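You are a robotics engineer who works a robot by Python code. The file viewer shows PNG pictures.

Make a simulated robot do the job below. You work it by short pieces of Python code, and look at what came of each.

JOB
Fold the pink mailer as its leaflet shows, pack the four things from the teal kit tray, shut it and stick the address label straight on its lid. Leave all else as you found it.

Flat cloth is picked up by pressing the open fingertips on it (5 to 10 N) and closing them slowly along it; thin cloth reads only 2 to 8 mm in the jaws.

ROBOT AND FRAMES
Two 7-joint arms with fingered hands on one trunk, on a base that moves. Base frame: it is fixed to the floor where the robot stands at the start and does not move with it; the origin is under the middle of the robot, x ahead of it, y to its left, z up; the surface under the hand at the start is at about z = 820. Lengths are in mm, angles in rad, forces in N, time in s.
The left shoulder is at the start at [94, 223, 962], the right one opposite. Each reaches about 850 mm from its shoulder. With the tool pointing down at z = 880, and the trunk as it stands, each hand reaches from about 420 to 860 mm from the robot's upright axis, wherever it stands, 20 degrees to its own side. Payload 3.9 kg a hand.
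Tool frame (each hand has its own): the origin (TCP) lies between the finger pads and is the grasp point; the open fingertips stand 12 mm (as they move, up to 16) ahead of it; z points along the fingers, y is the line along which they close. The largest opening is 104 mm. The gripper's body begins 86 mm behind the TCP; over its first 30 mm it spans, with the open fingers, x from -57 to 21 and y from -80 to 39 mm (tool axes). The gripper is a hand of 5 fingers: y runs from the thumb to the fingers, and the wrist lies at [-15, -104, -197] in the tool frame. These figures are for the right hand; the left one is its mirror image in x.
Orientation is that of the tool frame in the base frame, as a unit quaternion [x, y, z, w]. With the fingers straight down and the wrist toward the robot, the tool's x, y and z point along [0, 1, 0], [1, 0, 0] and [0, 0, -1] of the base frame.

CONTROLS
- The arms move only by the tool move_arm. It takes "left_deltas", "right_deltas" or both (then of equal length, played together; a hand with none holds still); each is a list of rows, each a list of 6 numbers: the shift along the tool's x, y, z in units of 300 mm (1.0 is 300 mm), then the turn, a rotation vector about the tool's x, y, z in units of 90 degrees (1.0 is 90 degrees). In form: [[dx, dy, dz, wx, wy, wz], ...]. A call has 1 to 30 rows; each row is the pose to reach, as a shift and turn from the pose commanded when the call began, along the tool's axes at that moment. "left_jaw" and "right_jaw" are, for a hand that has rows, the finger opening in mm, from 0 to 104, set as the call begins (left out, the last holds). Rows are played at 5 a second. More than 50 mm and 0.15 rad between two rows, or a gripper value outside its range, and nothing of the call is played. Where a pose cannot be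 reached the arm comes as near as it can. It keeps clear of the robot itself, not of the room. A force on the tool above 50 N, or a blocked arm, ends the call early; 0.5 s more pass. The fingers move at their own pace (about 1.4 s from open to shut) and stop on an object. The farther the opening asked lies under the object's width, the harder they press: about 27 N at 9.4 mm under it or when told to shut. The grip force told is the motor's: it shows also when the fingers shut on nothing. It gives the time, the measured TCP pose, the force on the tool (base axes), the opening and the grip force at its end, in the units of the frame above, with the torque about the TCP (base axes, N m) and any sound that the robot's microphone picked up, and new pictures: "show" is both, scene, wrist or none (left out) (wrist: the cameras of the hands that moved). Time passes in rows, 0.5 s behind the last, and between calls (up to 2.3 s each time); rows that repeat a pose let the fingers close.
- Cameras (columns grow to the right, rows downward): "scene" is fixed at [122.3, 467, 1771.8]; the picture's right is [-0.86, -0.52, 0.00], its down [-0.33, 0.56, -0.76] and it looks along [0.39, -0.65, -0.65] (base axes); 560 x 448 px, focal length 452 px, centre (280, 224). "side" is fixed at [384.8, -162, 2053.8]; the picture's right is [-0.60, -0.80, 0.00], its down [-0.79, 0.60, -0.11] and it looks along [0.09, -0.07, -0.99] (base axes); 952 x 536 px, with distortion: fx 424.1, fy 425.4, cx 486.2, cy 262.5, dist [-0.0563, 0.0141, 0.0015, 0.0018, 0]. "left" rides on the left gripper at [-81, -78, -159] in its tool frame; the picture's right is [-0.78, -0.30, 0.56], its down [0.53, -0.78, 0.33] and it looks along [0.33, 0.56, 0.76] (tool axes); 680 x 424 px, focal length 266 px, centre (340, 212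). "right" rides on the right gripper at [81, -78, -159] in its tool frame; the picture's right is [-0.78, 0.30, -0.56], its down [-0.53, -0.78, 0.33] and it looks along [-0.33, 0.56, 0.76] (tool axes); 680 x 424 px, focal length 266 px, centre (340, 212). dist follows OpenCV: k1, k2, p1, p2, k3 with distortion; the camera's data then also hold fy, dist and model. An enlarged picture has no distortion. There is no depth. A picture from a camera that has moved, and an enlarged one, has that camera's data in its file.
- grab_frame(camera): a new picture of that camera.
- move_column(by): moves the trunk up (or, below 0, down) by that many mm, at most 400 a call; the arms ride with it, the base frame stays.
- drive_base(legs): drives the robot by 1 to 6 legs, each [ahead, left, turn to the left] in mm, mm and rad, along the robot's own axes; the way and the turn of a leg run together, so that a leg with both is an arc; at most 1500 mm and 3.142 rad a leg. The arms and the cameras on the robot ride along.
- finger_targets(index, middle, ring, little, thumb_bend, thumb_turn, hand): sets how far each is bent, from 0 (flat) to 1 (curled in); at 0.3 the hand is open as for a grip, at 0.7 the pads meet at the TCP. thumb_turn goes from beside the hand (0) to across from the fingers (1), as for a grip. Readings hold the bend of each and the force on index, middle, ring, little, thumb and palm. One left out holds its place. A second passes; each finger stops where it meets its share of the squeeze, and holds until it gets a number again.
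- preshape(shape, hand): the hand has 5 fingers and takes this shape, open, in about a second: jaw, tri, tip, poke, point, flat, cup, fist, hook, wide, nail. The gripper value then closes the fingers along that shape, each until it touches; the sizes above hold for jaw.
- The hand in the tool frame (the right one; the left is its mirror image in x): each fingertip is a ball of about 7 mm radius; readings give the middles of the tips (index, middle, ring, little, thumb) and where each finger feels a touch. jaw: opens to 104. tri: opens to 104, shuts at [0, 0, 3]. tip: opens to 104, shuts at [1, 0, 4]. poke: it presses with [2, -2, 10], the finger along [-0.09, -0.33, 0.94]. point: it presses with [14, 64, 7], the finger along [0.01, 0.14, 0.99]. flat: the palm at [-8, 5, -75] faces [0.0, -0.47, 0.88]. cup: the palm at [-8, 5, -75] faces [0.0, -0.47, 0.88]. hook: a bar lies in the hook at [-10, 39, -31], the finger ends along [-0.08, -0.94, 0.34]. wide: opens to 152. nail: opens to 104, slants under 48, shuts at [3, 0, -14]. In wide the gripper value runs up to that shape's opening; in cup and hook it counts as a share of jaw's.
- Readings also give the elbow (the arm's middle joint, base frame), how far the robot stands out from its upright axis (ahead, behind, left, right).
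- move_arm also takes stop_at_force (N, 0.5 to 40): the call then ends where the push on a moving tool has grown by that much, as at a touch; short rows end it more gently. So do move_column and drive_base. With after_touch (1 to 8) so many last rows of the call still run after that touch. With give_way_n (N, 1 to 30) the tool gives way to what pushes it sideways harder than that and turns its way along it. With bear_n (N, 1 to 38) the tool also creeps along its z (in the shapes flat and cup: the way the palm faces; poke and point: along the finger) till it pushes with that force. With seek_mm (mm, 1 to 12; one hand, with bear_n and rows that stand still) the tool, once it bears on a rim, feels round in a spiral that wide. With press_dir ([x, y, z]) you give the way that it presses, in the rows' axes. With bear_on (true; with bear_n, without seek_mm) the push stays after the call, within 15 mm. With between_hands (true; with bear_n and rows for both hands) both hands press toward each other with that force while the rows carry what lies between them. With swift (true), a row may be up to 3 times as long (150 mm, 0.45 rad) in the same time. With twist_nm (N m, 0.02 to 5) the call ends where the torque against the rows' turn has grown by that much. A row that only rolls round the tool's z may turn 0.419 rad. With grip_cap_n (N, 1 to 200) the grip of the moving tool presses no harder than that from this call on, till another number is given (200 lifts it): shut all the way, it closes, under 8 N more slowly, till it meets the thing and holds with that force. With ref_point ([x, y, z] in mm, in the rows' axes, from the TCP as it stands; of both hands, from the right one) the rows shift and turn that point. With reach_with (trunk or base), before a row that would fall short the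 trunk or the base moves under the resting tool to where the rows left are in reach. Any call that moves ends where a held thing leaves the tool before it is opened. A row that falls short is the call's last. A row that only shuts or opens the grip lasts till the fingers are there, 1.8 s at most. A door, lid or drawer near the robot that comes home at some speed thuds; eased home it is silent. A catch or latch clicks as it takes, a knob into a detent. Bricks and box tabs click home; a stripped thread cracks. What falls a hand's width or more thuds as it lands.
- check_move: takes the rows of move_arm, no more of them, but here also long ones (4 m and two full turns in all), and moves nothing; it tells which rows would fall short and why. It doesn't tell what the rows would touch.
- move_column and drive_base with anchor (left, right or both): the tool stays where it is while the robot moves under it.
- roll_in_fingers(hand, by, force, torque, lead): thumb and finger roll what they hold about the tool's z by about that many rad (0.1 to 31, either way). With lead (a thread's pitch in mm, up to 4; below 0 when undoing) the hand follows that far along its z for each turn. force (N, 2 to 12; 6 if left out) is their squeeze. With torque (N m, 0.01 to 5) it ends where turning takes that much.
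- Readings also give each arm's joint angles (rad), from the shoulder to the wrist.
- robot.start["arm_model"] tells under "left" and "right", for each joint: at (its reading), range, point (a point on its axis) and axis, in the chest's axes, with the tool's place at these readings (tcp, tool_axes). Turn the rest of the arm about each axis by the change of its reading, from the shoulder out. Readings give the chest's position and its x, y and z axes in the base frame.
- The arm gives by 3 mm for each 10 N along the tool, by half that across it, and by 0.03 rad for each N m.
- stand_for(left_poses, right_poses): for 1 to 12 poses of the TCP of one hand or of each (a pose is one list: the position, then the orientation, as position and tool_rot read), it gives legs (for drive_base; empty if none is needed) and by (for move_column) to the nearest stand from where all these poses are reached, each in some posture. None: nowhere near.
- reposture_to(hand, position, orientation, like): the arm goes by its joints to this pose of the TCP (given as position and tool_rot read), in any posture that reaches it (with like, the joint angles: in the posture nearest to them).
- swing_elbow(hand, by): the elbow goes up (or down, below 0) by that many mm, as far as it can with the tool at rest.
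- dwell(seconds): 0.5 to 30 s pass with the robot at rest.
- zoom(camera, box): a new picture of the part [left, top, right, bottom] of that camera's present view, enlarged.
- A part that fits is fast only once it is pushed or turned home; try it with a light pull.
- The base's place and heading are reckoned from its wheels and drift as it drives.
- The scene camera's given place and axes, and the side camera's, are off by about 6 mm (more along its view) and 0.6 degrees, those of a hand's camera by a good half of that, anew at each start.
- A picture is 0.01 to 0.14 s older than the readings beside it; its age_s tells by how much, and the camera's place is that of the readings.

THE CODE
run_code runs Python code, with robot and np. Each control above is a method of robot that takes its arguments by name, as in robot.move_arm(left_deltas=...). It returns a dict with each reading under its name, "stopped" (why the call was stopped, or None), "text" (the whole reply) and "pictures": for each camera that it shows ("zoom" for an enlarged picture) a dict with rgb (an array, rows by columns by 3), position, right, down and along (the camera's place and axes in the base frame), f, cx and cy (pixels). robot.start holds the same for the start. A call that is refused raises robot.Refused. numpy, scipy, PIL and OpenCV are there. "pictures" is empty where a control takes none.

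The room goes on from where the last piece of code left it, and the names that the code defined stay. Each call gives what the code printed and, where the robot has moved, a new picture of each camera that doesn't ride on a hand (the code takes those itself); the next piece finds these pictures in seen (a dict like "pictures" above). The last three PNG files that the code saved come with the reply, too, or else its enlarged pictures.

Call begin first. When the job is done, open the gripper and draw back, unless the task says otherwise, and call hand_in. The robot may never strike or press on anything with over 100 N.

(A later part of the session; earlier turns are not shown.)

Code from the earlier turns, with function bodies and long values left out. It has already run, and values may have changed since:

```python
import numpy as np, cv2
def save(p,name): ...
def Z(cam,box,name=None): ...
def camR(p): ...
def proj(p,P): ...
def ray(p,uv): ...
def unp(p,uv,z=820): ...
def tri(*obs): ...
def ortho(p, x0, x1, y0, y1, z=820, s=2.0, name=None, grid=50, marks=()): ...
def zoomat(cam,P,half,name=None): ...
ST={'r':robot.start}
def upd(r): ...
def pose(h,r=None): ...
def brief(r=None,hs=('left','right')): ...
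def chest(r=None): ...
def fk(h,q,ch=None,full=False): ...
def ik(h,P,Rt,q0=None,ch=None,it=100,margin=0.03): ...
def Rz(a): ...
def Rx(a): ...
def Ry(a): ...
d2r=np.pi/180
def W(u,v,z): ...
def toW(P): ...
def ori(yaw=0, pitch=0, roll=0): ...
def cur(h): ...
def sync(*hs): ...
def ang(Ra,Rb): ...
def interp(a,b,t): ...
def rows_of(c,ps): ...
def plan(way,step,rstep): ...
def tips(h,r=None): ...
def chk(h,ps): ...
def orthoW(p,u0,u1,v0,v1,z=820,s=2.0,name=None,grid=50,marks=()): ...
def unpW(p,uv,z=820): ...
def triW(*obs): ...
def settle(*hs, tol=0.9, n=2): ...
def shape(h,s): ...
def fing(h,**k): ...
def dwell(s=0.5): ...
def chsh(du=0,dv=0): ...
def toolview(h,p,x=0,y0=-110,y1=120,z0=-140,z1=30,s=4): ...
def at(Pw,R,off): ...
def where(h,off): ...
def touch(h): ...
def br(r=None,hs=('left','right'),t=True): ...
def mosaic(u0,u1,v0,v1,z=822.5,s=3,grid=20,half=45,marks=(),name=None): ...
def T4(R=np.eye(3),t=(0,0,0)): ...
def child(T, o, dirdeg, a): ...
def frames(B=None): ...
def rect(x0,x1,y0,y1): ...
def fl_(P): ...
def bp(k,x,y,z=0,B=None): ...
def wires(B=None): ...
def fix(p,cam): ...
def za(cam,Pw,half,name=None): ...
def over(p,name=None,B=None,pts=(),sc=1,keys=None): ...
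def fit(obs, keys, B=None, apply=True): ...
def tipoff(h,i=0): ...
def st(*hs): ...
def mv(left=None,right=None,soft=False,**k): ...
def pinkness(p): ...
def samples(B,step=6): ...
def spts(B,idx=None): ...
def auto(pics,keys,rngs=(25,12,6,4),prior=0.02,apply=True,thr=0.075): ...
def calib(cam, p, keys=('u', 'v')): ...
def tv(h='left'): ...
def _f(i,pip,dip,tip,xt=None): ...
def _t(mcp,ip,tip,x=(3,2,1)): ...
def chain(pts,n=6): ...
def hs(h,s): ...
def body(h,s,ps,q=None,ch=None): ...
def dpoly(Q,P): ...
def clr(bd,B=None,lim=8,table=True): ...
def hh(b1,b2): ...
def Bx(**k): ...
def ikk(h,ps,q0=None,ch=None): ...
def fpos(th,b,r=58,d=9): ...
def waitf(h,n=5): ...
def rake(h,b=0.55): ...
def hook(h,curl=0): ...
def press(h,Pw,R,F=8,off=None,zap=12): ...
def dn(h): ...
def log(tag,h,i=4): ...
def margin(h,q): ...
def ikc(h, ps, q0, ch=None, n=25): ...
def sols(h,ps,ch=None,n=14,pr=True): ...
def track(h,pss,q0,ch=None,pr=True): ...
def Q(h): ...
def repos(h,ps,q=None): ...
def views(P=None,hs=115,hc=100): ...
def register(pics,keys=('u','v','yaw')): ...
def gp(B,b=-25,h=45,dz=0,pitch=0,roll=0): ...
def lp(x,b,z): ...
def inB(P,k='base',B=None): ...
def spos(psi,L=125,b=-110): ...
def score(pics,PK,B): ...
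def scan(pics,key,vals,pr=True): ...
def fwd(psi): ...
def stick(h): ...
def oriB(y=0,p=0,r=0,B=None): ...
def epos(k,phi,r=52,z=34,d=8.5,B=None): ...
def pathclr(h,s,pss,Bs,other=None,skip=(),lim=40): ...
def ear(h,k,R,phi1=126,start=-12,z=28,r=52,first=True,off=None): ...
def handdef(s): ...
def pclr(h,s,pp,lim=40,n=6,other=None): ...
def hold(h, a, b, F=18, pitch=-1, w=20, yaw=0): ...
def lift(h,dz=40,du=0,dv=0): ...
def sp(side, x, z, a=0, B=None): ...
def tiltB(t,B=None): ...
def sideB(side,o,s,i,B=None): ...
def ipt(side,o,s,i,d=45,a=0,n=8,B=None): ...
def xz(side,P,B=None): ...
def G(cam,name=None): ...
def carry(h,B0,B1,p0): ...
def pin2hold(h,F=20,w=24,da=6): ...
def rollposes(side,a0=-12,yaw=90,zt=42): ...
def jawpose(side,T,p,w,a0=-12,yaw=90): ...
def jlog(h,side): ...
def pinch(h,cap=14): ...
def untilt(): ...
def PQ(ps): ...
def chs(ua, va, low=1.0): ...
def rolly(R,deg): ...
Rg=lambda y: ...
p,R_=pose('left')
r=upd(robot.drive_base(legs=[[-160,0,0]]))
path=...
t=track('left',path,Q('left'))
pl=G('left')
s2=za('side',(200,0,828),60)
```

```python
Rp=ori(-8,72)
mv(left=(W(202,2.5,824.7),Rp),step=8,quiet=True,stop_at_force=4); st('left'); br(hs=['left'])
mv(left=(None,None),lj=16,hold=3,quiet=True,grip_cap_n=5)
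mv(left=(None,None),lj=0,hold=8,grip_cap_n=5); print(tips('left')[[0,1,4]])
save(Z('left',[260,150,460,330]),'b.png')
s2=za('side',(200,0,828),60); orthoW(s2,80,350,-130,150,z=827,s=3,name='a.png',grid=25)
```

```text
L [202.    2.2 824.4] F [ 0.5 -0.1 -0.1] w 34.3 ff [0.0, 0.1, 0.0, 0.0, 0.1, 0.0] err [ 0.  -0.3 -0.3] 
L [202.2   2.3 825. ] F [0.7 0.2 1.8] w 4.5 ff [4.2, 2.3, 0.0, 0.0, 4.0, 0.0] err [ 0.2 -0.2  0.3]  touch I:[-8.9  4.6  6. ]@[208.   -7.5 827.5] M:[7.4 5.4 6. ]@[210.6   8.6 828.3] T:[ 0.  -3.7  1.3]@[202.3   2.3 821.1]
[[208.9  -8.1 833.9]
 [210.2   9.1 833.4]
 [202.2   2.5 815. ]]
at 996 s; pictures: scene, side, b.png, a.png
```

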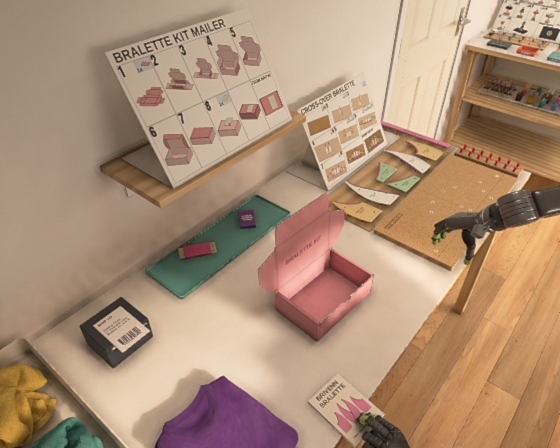

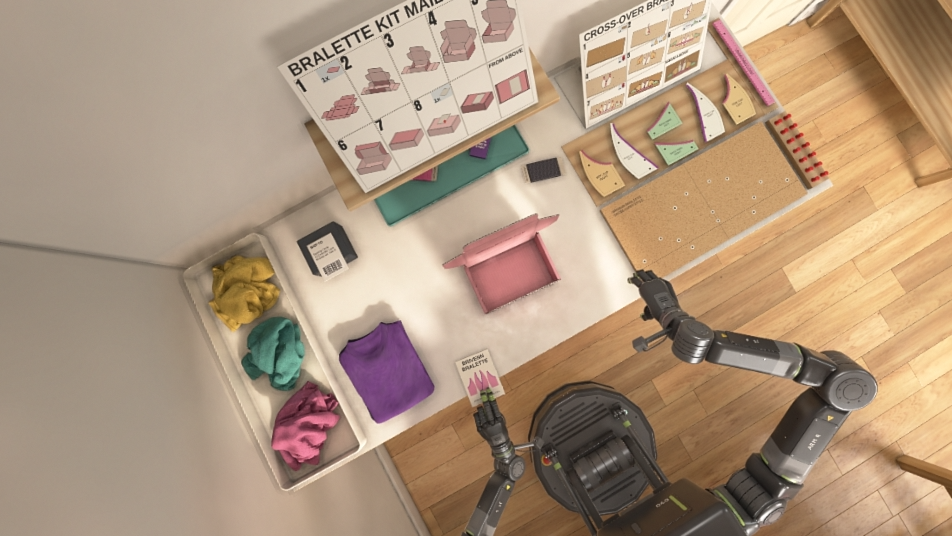

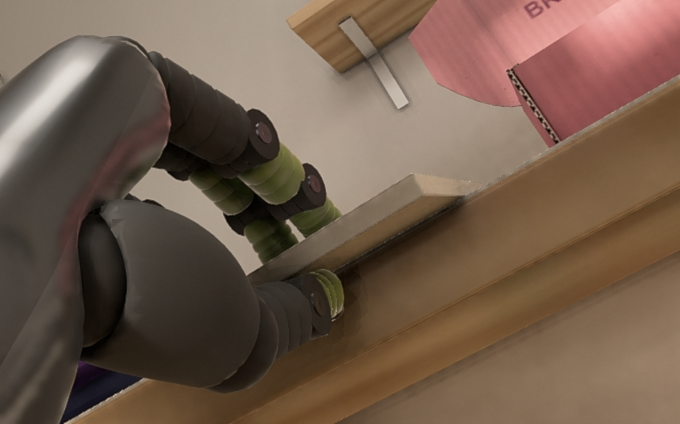

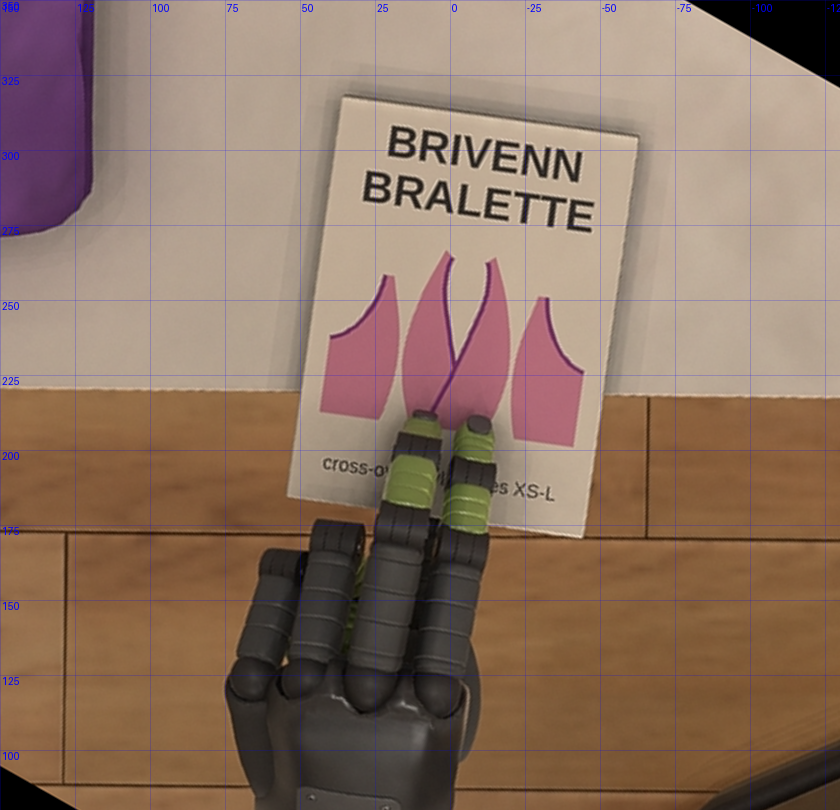

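```python
d0=np.array([np.cos(-8*d2r),np.sin(-8*d2r),0]); P0=np.array([202,2.3,824.7]); E0=P0+d0*112
def arc(th,pit=None): return (W(*(E0-d0*112*np.cos(th*d2r)+[0,0,112*np.sin(th*d2r)])),ori(-8,min(72,90-th) if pit is None else pit))
path=[arc(t) for t in (8,16,30,45,60,75)]
t=track('left',path,Q('left'))
print(robot.check_move(left_deltas=rows_of(cur('left'),path))['text'][:400].split('\n')[0])
mv(left=path[:2],step=6,hold=1,soft=True)
mv(left=(None,None),lj=0,hold=4,grip_cap_n=20,soft=True); print(tips('left')[[0,1,4]],ST['r']['left_grip_force'])
save(G('left'),'b.png'); save(za('scene',(260,0,840),45),'a.png')
```

```text
0.60  1.02 -1.13  2.04 -1.33 -1.01  2.13 m 0.48 elbow [-187.2  278.7  890.6]
    0.52  1.00 -0.98  2.07 -1.31 -0.93  2.07 m 0.45 elbow [-198.   275.7  880.6]
    0.56  1.03 -0.83  2.21 -0.75 -0.81  1.66 m 0.31 elbow [-192.3  281.9  893.2]
    0.83  1.04 -0.83  2.23 -0.05 -0.91  1.22 m 0.28 elbow [-152.7  282.7  922. ]
    1.14  0.96 -0.89  2.11  0.47 -1.10  0.94 m 0.41 elbow [-101.2  267.8  952.5]
    1.40  0.83 -0.99  1.85  0.82 -1.27  0.76 m 0.67 elbow [-50.8 239.8 989.1]
every row is in reach
L [206.7   1.3 853.9] F [-0.2  0.1 -1. ] w 4.1 ff [2.5, 1.3, 0.1, 0.0, 4.2, 0.0] err [ 0.4 -0.4 -1.7]  touch I:[-8.5  2.6  4.6]@[210.7  -7.8 854.9] M:[8.2 3.9 4.2]@[213.    8.7 856.3] T:[ 0.  -3.7  1.5]@[207.    1.3 849.9]
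L [206.5   1.1 853.7] F [-0.  -0.2  0. ] w 3.4 ff [9.5, 8.0, 0.1, 0.1, 17.5, 0.0] err [ 0.2 -0.6 -1.9]  touch I:[-6.8  3.9  4.5]@[211.   -6.4 856. ] M:[8.  3.7 2.3]@[210.9   8.5 856.5] T:[-0.1 -2.5  2.2]@[207.8   0.8 850.6]
[[212.1  -7.1 859.6]
 [212.9   7.9 860.7]
 [205.7   1.1 845.9]] 19.8
at 999 s; pictures: scene, side, b.png, a.png
```

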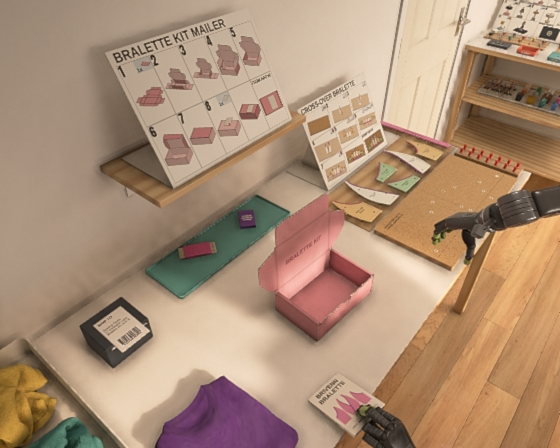

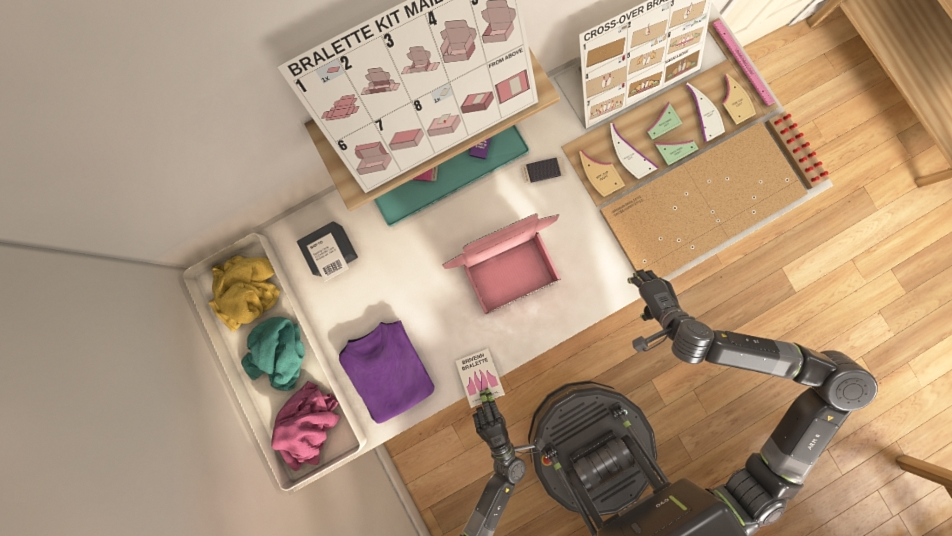

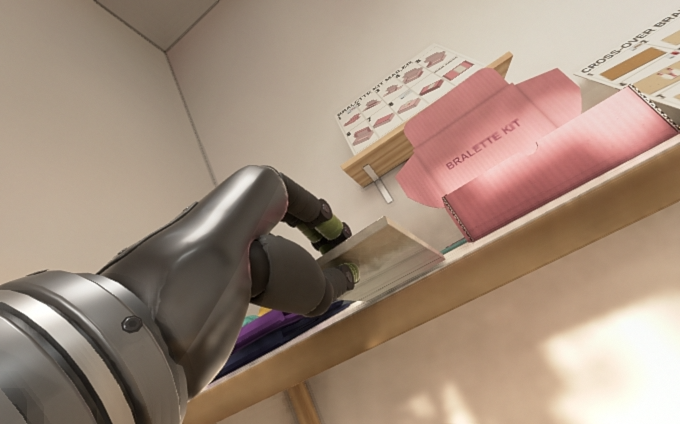

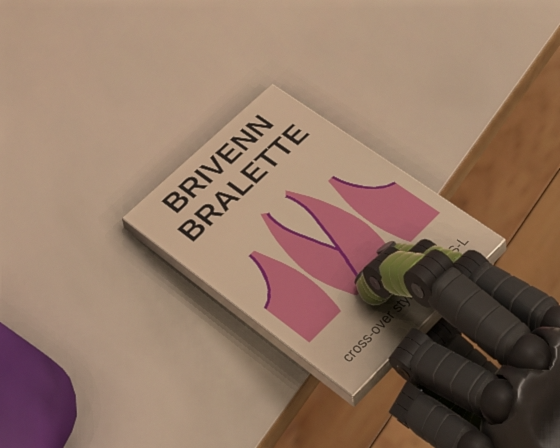

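```python
mv(left=path[2:],step=10,rstep=0.09,hold=1,soft=True)
mv(left=(cur('left')[0]+[0,0,25],None),step=6,hold=2,soft=True)
dwell(1); br(hs=['left']); print(Q('left').round(2))
pl=G('left'); save(pl,'b.png'); c1=za('scene',(300,-10,890),50); save(c1,'a.png'); pr_=G('right'); save(pr_,'c.png')
```

```text
L [283.8 -10.7 931.6] F [-0.1  0.5  0.1] w 3.2 ff [9.1, 8.3, 0.1, 0.1, 17.4, 0.0] err [-0.4 -1.5 -1.3]  touch I:[-6.9  4.6  3.5]@[288.2 -18.3 929.4] M:[8.  4.  3.7]@[289.7  -3.5 929. ] T:[ 1.1 -2.6  1.3]@[281.8  -9.3 929.7]
L [285.1 -10.7 958.2] F [-0.5 -0.1 -1.1] w 3.1 ff [8.8, 8.5, 0.0, 0.0, 17.3, 0.0] err [ 0.9 -1.5  0.3]  touch I:[-7.6  3.4  3.7]@[288.3 -18.9 955.5] M:[7.5 4.5 3.4]@[291.4  -4.  956.1] T:[ 0.3 -2.6  2.1]@[283.2 -10.2 955.5]
L [285.1 -10.7 958. ] F [-0.1  0.1 -0.6] w 2.9 ff [8.7, 8.7, 0.1, 0.1, 17.6, 0.1] err [ 0.9 -1.5  0.1]  touch I:[-6.6  4.1  3.7]@[289.1 -18.  955.4] M:[7.5 4.2 3. ]@[291.   -4.  956.2] T:[-0.1 -3.3  1.7]@[282.4 -10.4 955.5]
[ 1.7  0.9 -1.3  1.9  0.9 -1.2  0.9]
at 1005 s; pictures: scene, side, b.png, a.png, c.png
```

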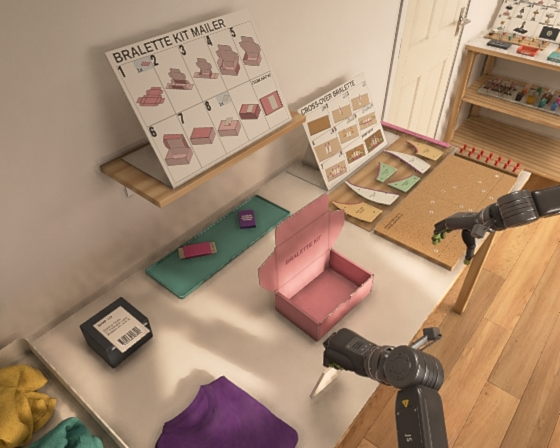

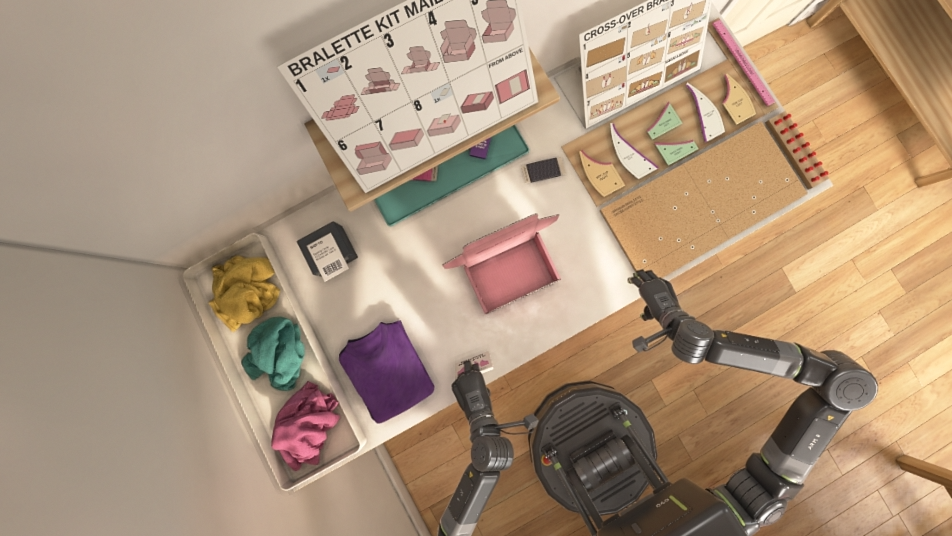

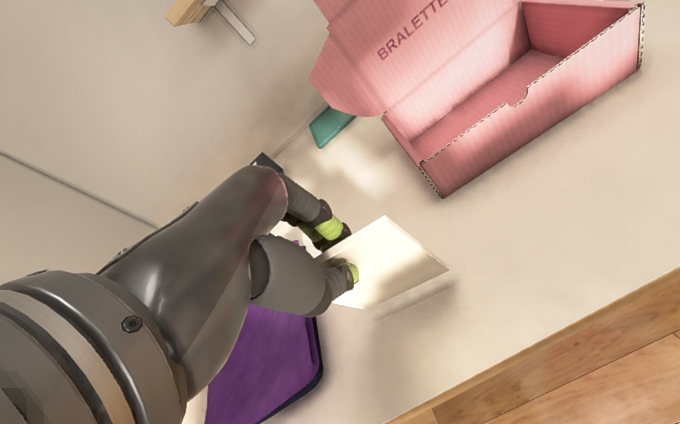

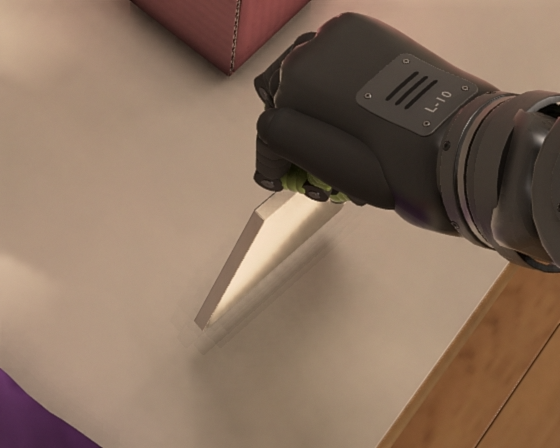

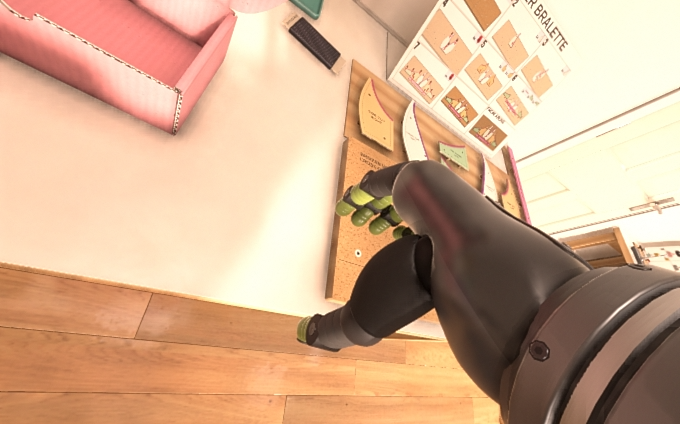

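```python
path=[(W(280,0,1010),ori(-35,18)),(W(265,0,1020),ori(-70,22))]
print(robot.check_move(left_deltas=rows_of(cur('left'),path))['text'][:400].split('\n')[0])
mv(left=path,step=15,rstep=0.09)
r=upd(robot.drive_base(legs=[[150,0,0]],anchor='left')); sync(); br(hs=['left'])
r=upd(robot.drive_base(legs=[[150,0,0]])); sync(); br(); print(r['robot x, y, heading'],Q('left').round(2),toW(r['left_elbow']))
pl=G('left'); pr_=G('right')
BKP=np.array([[x,y,z] for y in (-2.7,3.8) for x,z in ((-49.6,-20),(49.6,-20),(49.6,114),(-49.6,114))])
def bkw(ps=None):
    p,R=ps or pose('left'); return toW(p+BKP@R.T)
over(pl,'a.png',sc=1.5,pts=bkw()); over(pr_,'b.png',sc=1.5,pts=bkw()); s,c=views(); over(s,'c.png',pts=bkw())
```

```text
every row is in reach
L [ 266.1    0.9 1019.2] F [-0.3  0.4 -1.1] w 2.9 ff [8.7, 8.7, 0.0, 0.1, 17.6, 0.0] err [ 1.1  0.9 -0.8]  touch I:[-6.8  3.7  3.6]@[ 261.3   -6.  1017.2] M:[7.7 3.9 3.4]@[ 275.    -1.1 1017.5] T:[ 1.  -3.   1.9]@[ 266.3    3.2 1016.3]
L [ 267.6    1.3 1019.9] F [ 0.3 -0.2 -0.4] w 1.6 ff [7.5, 9.8, 0.0, 0.0, 17.4, 0.0]   touch I:[-9.1  3.2  4.2]@[ 260.6   -6.1 1017.2] M:[6.9 3.6 2.7]@[ 275.6   -0.5 1018.7] T:[ 1.  -4.1  3.4]@[ 267.7    4.  1015.2]
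L [ 421.3    1.9 1019.1] F [ 0.1  0.3 -0.6] w 1.7 ff [7.6, 8.9, 0.1, 0.0, 16.7, 0.0]   touch I:[-10.6   3.7   4.3]@[ 413.    -6.4 1016.5] M:[7.5 4.  2.4]@[ 429.9    0.1 1018.4] T:[-2.6 -3.1  3.1]@[ 418.2    2.7 1015.1]
R [ 541.8 -466.8  962. ] F [-0.  -0.4 -0.5] w 79.1 ff [0.0, 0.0, 0.0, 0.1, 0.0, 0.1]  
[-47.2, -210.6, -0.128] [ 1.5  1.3 -0.9  1.9  2.2 -1.1 -0.6] [ 148.4  319.6 1038.2]
at 1014 s; pictures: scene, side, a.png, b.png, c.png
```

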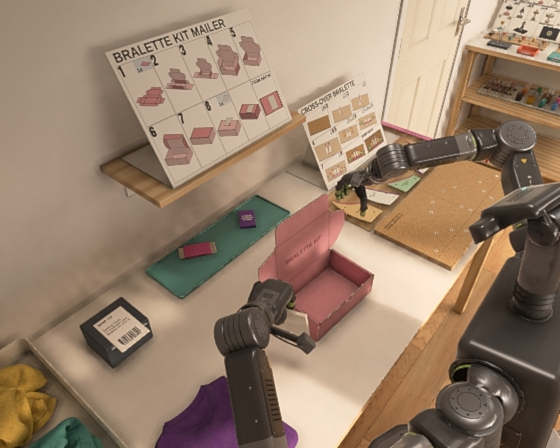

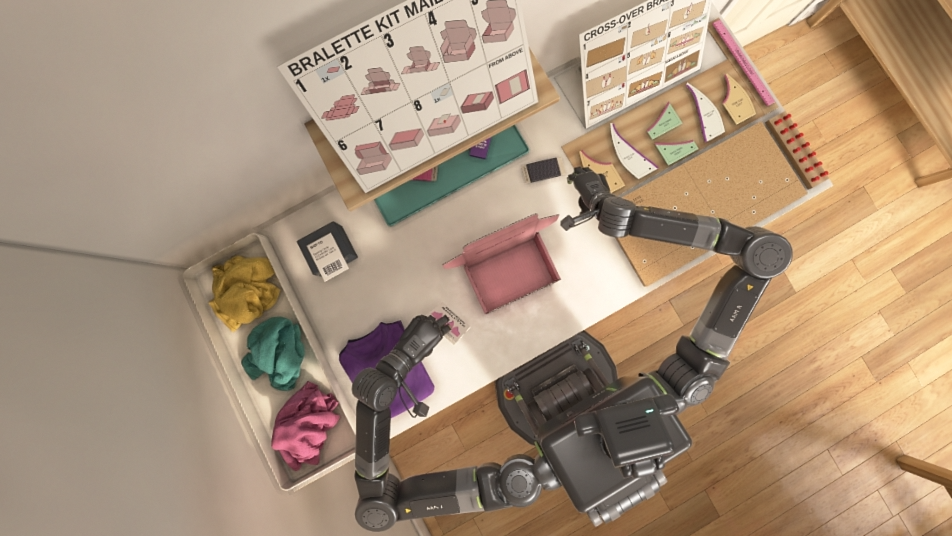

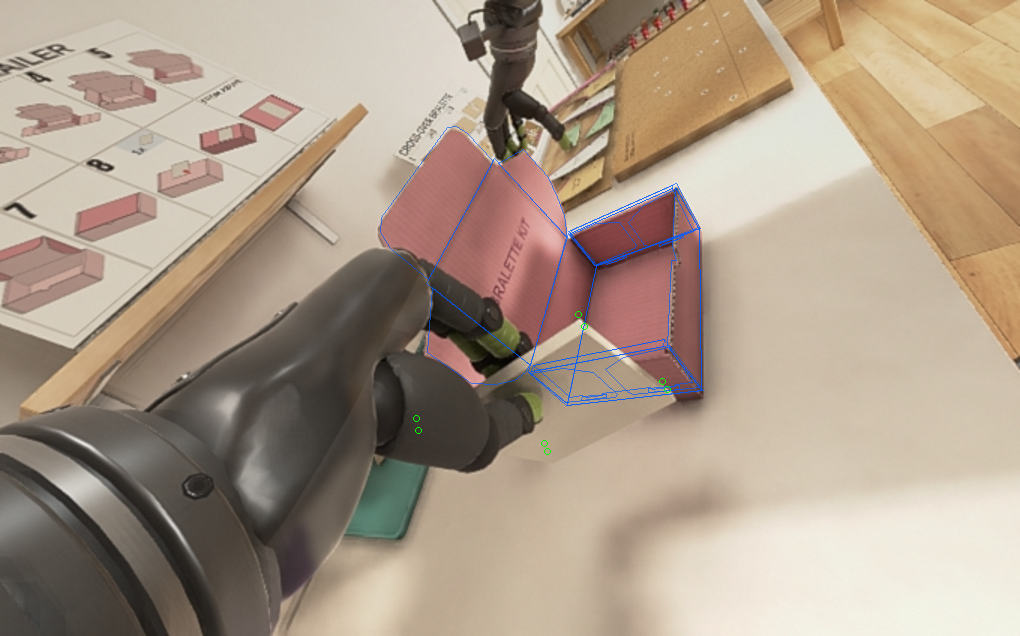

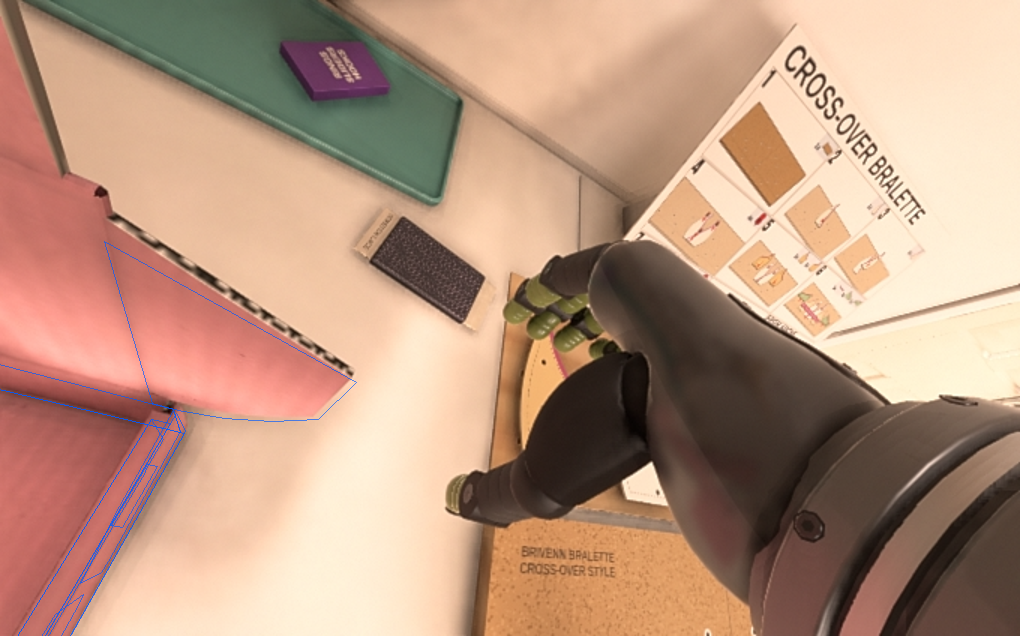

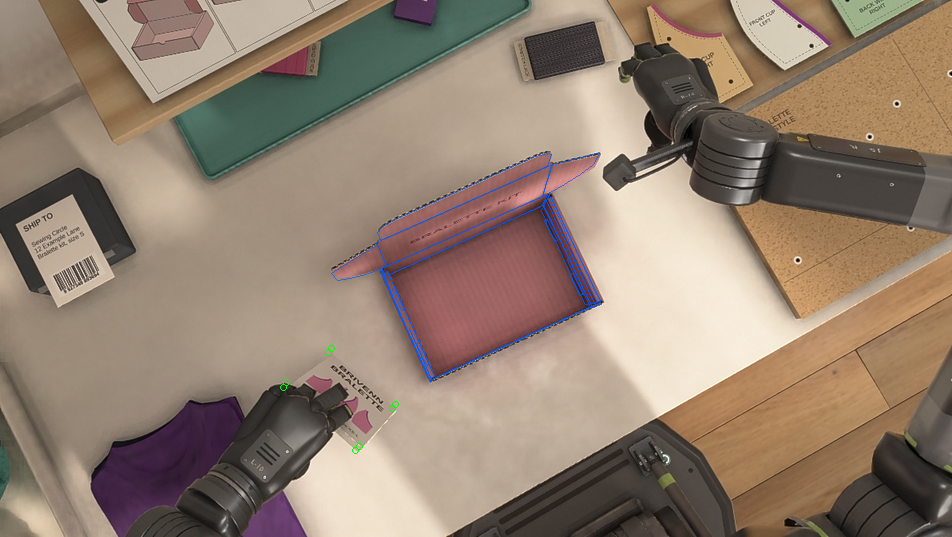

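```python
B_=auto([pl,pr_],['u','v'],rngs=(8,5,4),apply=False)
FE=np.array([0,-10,114.])
def bkp(b,z,p,a=-3): return at(bp('base',a,b,z),oriB(-90,p),FE)
path=[bkp(60,100,28,a=-15),bkp(-55,100,32),bkp(-80,50,42),bkp(-88,12,50),bkp(-88,1,50)]
t=track('left',path,Q('left'))
print(robot.check_move(left_deltas=rows_of(cur('left'),path))['text'][:400].split('\n')[0])
for ps,q in zip(path,t): print(inB(toW(ps[0])) if False else '',clr(body('left','tri4',ps,q),lim=25))
pclr('left','tri4',path)
# lay-down poses
LD=[(W(*bp('base',-3,b,z)),oriB(-90,p)) for b,z,p in ((2,64,47),(12,50,42),(20,38,36))]
for ps in LD: print(clr(body('left','tri14',ps),lim=15))
print(clr(body('left','tri50',LD[-1]),lim=15))
print([ (frames()['base'][:3,:3].T@(toW(p[0])-frames()['base'][:3,3])).round(0) for p in path])
```

```text
fit {'u': 454.8, 'v': -223.8} med res 1.44 [205, 60]
    1.43  0.74 -0.80  1.63  2.19 -1.33 -0.76 m 0.67 elbow [277.8 223.  993.7]
    1.42  0.51 -0.84  1.64  2.03 -1.16 -0.65 m 0.84 elbow [316.2 159.9 976.7]
    1.14  0.49 -0.74  1.67  2.03 -1.08 -0.85 m 0.83 elbow [286.5 155.7 902.4]
    0.93  0.45 -0.63  1.62  2.07 -1.09 -1.06 m 0.79 elbow [253.4 143.3 849.2]
    0.90  0.44 -0.62  1.61  2.07 -1.10 -1.08 m 0.80 elbow [249.4 141.  843.6]
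every row is in reach
 []
 []
 []
 [(-23.3, 'table', 'arm')]
 [(-28.9, 'table', 'arm'), (24.5, 'lo', 'wrist'), (24.5, 'ls', 'wrist')]
left clear [(99,), (39.3, 'tk', 'palm'), (32.0, 'tk', 'palm'), (27.5, 'dl', 'wrist'), (24.5, 'lo', 'wrist')]
[]
[(10.0, 'li', 'T'), (10.0, 'ls', 'T'), (14.6, 'lo', 'T')]
[(4.4, 'li', 'T'), (4.4, 'ls', 'T'), (9.8, 'lo', 'T')]
[(-0.9, 'li', 'T'), (-0.9, 'ls', 'T'), (5.7, 'lo', 'T'), (7.8, 'base', 'T'), (9.8, 'table', 'T'), (11.0, 'fl', 'T')]
[array([-15., 105., 205.]), array([ -3.,  -3., 202.]), array([ -3., -11., 141.]), array([-3., -7., 93.]), array([-3., -7., 82.])]
at 1014 s; pictures: scene, side
```

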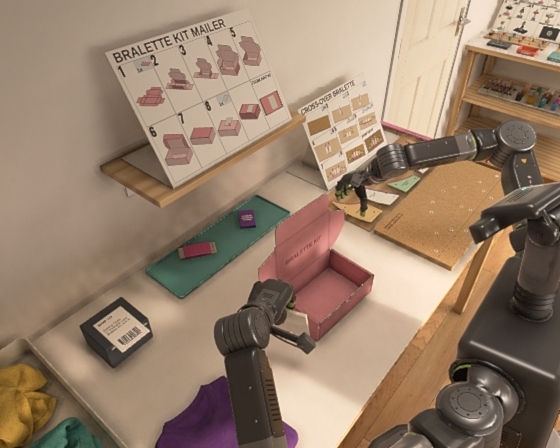

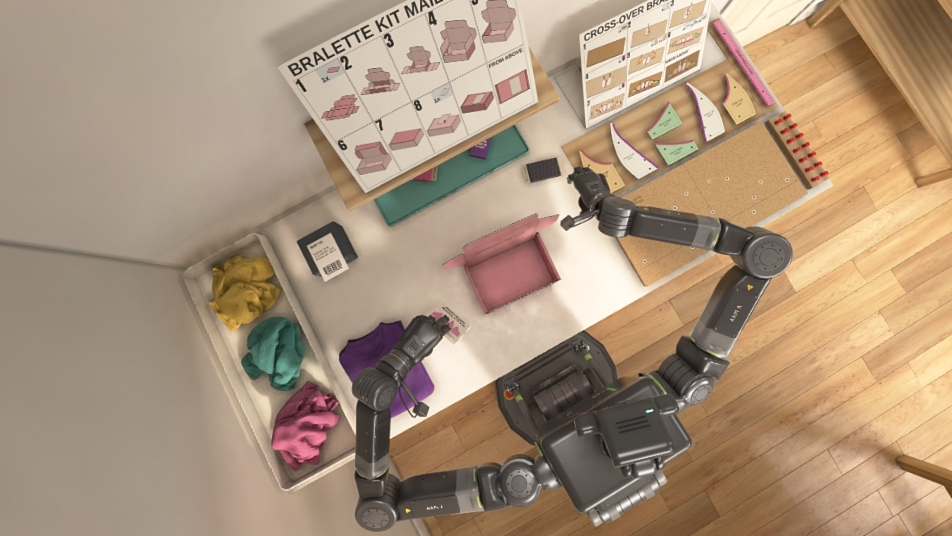

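```python
mv(left=path[:2],step=15,rstep=0.08); print(Q('left').round(2),toW(ST['r']['left_elbow']))
mv(left=path[2],step=10,rstep=0.07); print(Q('left').round(2),toW(ST['r']['left_elbow']))
st('left')
s=za('side',bp('base',0,0,40),60); over(s,'a.png',pts=bkw()); over(G('left'),'b.png',sc=1.5,pts=bkw())
```

```text
L [ 453.2 -229.1 1023.6] F [ 0.  -0.1 -0.6] w 3.6 ff [9.1, 6.8, 0.0, 0.1, 16.4, 0.1] err [ 1.5 -1.8  0.1]  touch I:[-8.1  3.9  4.2]@[ 444.6 -233.8 1022.1] M:[8.8 2.6 2.8]@[ 461.6 -233.5 1022.6] T:[-0.4 -3.2  3.1]@[ 452.9 -227.9 1019.3]
[ 1.5  0.6 -1.   1.6  2.2 -1.1 -0.7] [ 313.2  176.5 1010.4]
L [ 451.2 -235.7  963.3] F [-0.1 -0.6 -0.9] w 3.2 ff [8.5, 8.0, 0.1, 0.1, 17.0, 0.1] err [ 0.2 -0.4  0.4]  touch I:[-9.5  4.2  4.2]@[ 441.2 -240.8  963. ] M:[9.1 4.1 3.4]@[ 459.8 -241.8  963.5] T:[ 0.  -3.2  2.1]@[ 451.2 -234.7  959.6]
[ 1.3  0.6 -1.   1.7  2.2 -0.9 -0.9] [289.1 185.  941.7]
at 1021 s; pictures: scene, side, a.png, b.png
```

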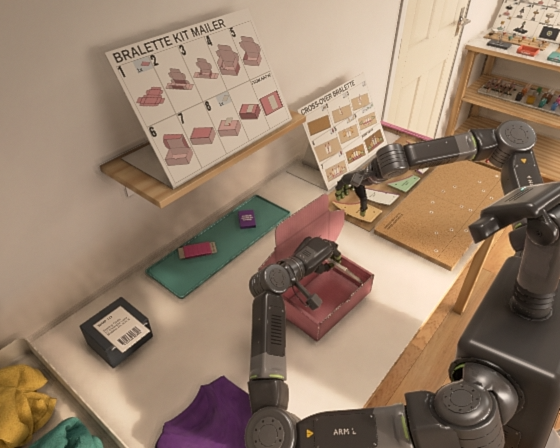

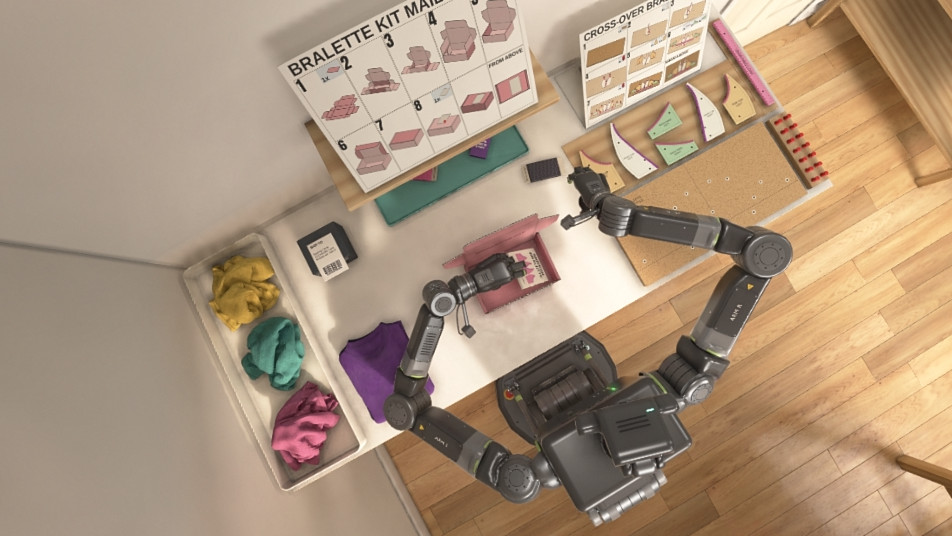

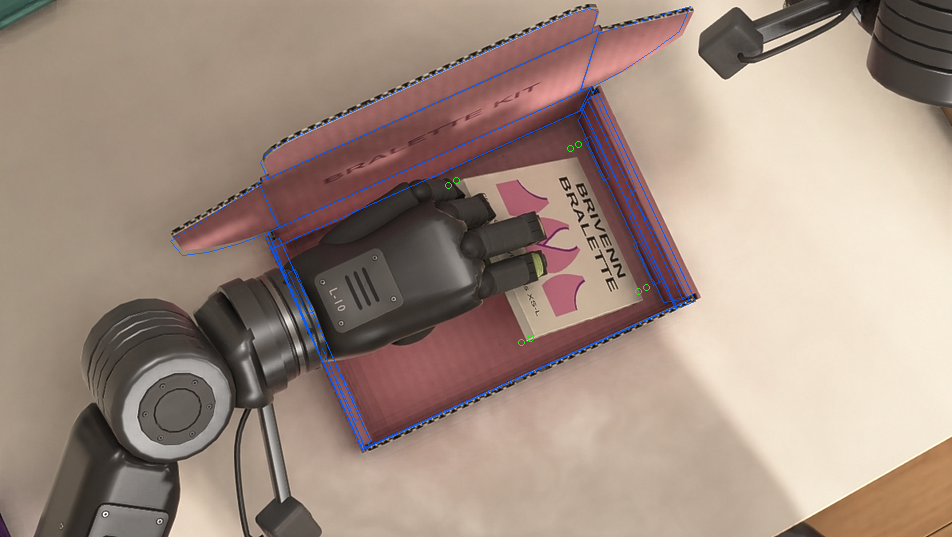

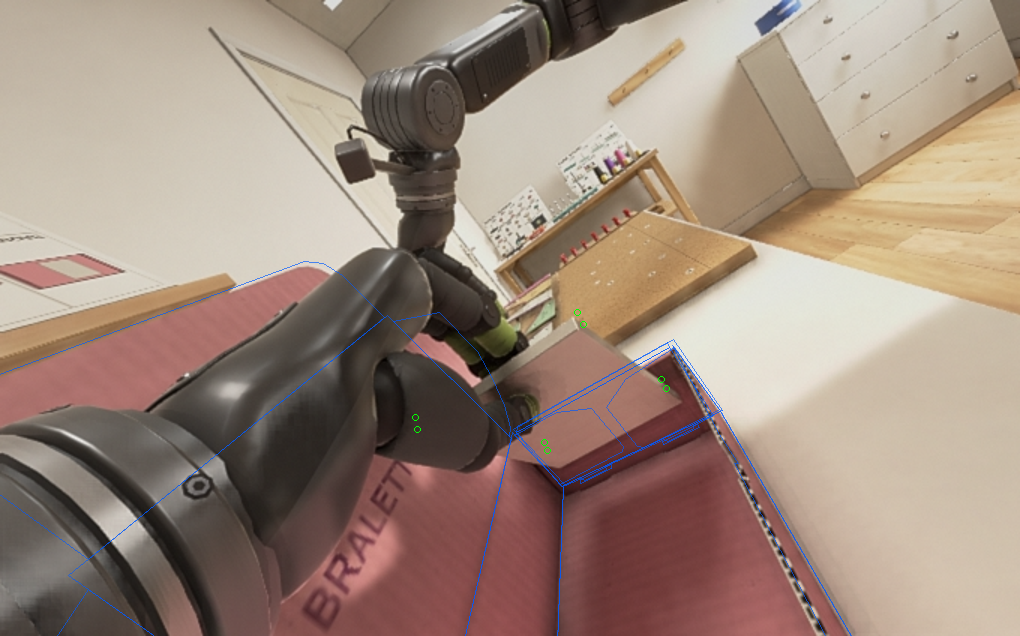

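```python
c0=cur('left'); r=upd(robot.swing_elbow(hand='left',by=110)); print(Q('left').round(2),toW(r['left_elbow'])); sync('left')
FE=np.array([-7,-12,114.])
mv(left=bkp(-86,22,47,a=-3),step=8,rstep=0.06); print(Q('left').round(2),toW(ST['r']['left_elbow']))
if toW(ST['r']['left_elbow'])[2]<975:
    r=upd(robot.swing_elbow(hand='left',by=60)); print(Q('left').round(2),toW(r['left_elbow'])); sync('left')
mv(left=bkp(-91,1,50,a=-3),step=3,rstep=0.05,hold=1); print(Q('left').round(2),toW(ST['r']['left_elbow']))
s=za('side',bp('base',0,0,40),60); over(s,'a.png',pts=bkw()); over(G('left'),'b.png',sc=1.5,pts=bkw())
```

```text
[ 1.7  0.7 -1.5  1.7  2.8 -0.7 -1.3] [ 295.9  209.4 1039.8]
L [ 457.5 -232.8  930.3] F [-0.6  0.6 -1. ] w 3.4 ff [7.9, 8.6, 0.0, 0.1, 16.9, 0.0] err [-0.4  2.8  0.3]  touch I:[-9.4  3.9  2.6]@[ 447.8 -236.5  931.4] M:[8.8 4.  3.3]@[ 465.8 -238.7  930.9] T:[-0.2 -2.7  4. ]@[ 457.2 -233.9  925.6]
[ 1.4  0.7 -1.3  1.6  2.7 -0.8 -1.4] [287.8 204.2 983. ]
L [ 459.1 -233.   907.1] F [-0.   0.1 -0.5] w 3.4 ff [7.7, 8.1, 0.0, 0.1, 16.1, 0.1]   touch I:[-7.7  2.7  3. ]@[ 451.  -236.4  907.2] M:[8.8 3.6 2.7]@[ 467.5 -238.2  908.1] T:[ 0.4 -3.1  2.8]@[ 459.5 -233.2  902.9]
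  STOP: stopped in row 10 (left hand): the arm was blocked (forearm on something outside); the commanded pose is now t
  >> the left forearm leant on something, up to 40 N
  >> stops so far: 1
Traceback (most recent call last):
  File "code162", line 6, in <module>
    mv(left=bkp(-91,1,50,a=-3),step=3,rstep=0.05,hold=1); print(Q('left').round(2),toW(ST['r']['left_elbow']))
    ~~^^^^^^^^^^^^^^^^^^^^^^^^^^^^^^^^^^^^^^^^^^^^^^^^^^
RuntimeError: stopped in row 10 (left hand): the arm was blocked (forearm on something outside); the commanded pose is now the measured one
at 1026 s; pictures: scene, side
```

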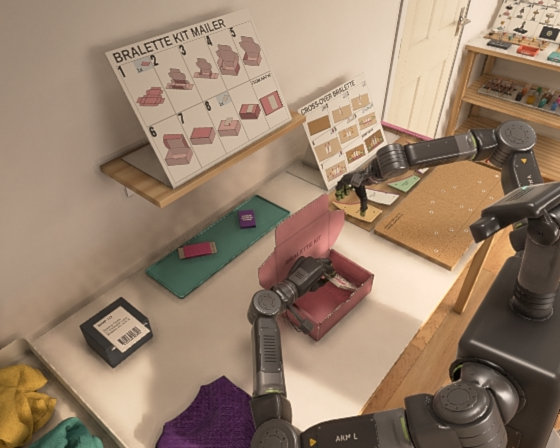

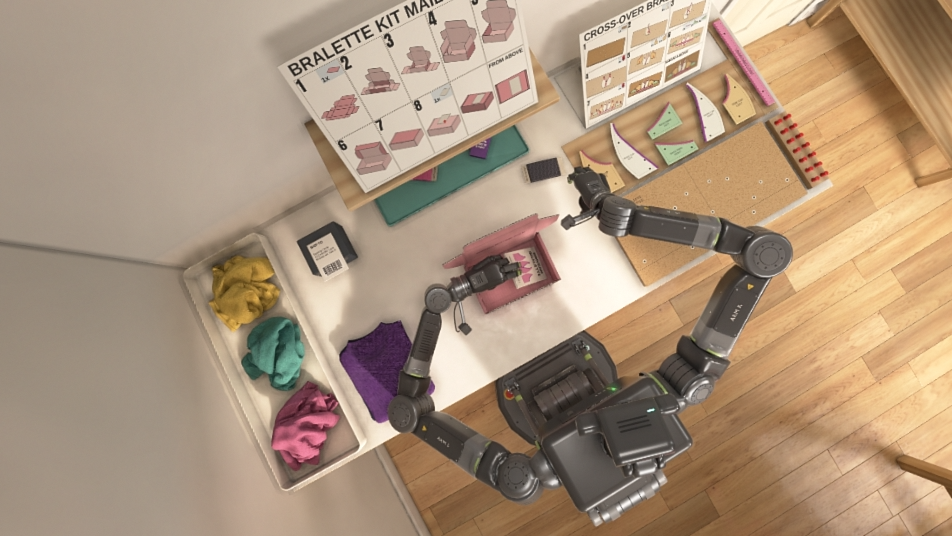

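```python
print(Q('left').round(2),toW(ST['r']['left_elbow']))
r=upd(robot.swing_elbow(hand='left',by=160)); print(Q('left').round(2),toW(r['left_elbow'])); sync('left'); br(hs=['left'])
s2=za('side',(400,220,830),75); orthoW(s2,200,560,60,400,z=835,s=2.4,name='a.png',grid=50)
save(za('scene',(420,200,835),75),'b.png')
s=za('side',bp('base',0,0,40),60); over(s,'c.png',pts=bkw())
```

```text
[ 1.2  0.6 -1.1  1.6  2.5 -0.9 -1.3] [274.9 187.  917.2]
[ 1.4  0.7 -1.4  1.6  2.8 -0.8 -1.6] [286.4 202.8 973.1]
L [ 459.5 -232.9  907.3] F [-0.3  0.7 -0.1] w 3.4 ff [7.6, 8.1, 0.1, 0.0, 16.0, 0.0]   touch I:[-8.4  3.2  3.2]@[ 450.7 -236.6  907.7] M:[9.  4.6 2.3]@[ 468.  -238.4  909.3] T:[ 0.1 -2.5  3.6]@[ 459.4 -234.   903.1]
  >> left hand out of reach, approached as far as the arm can: row 1
  >> the left forearm leant on something, up to 11 N
  >> stops so far: 1
at 1027 s; pictures: scene, side, a.png, b.png, c.png
```

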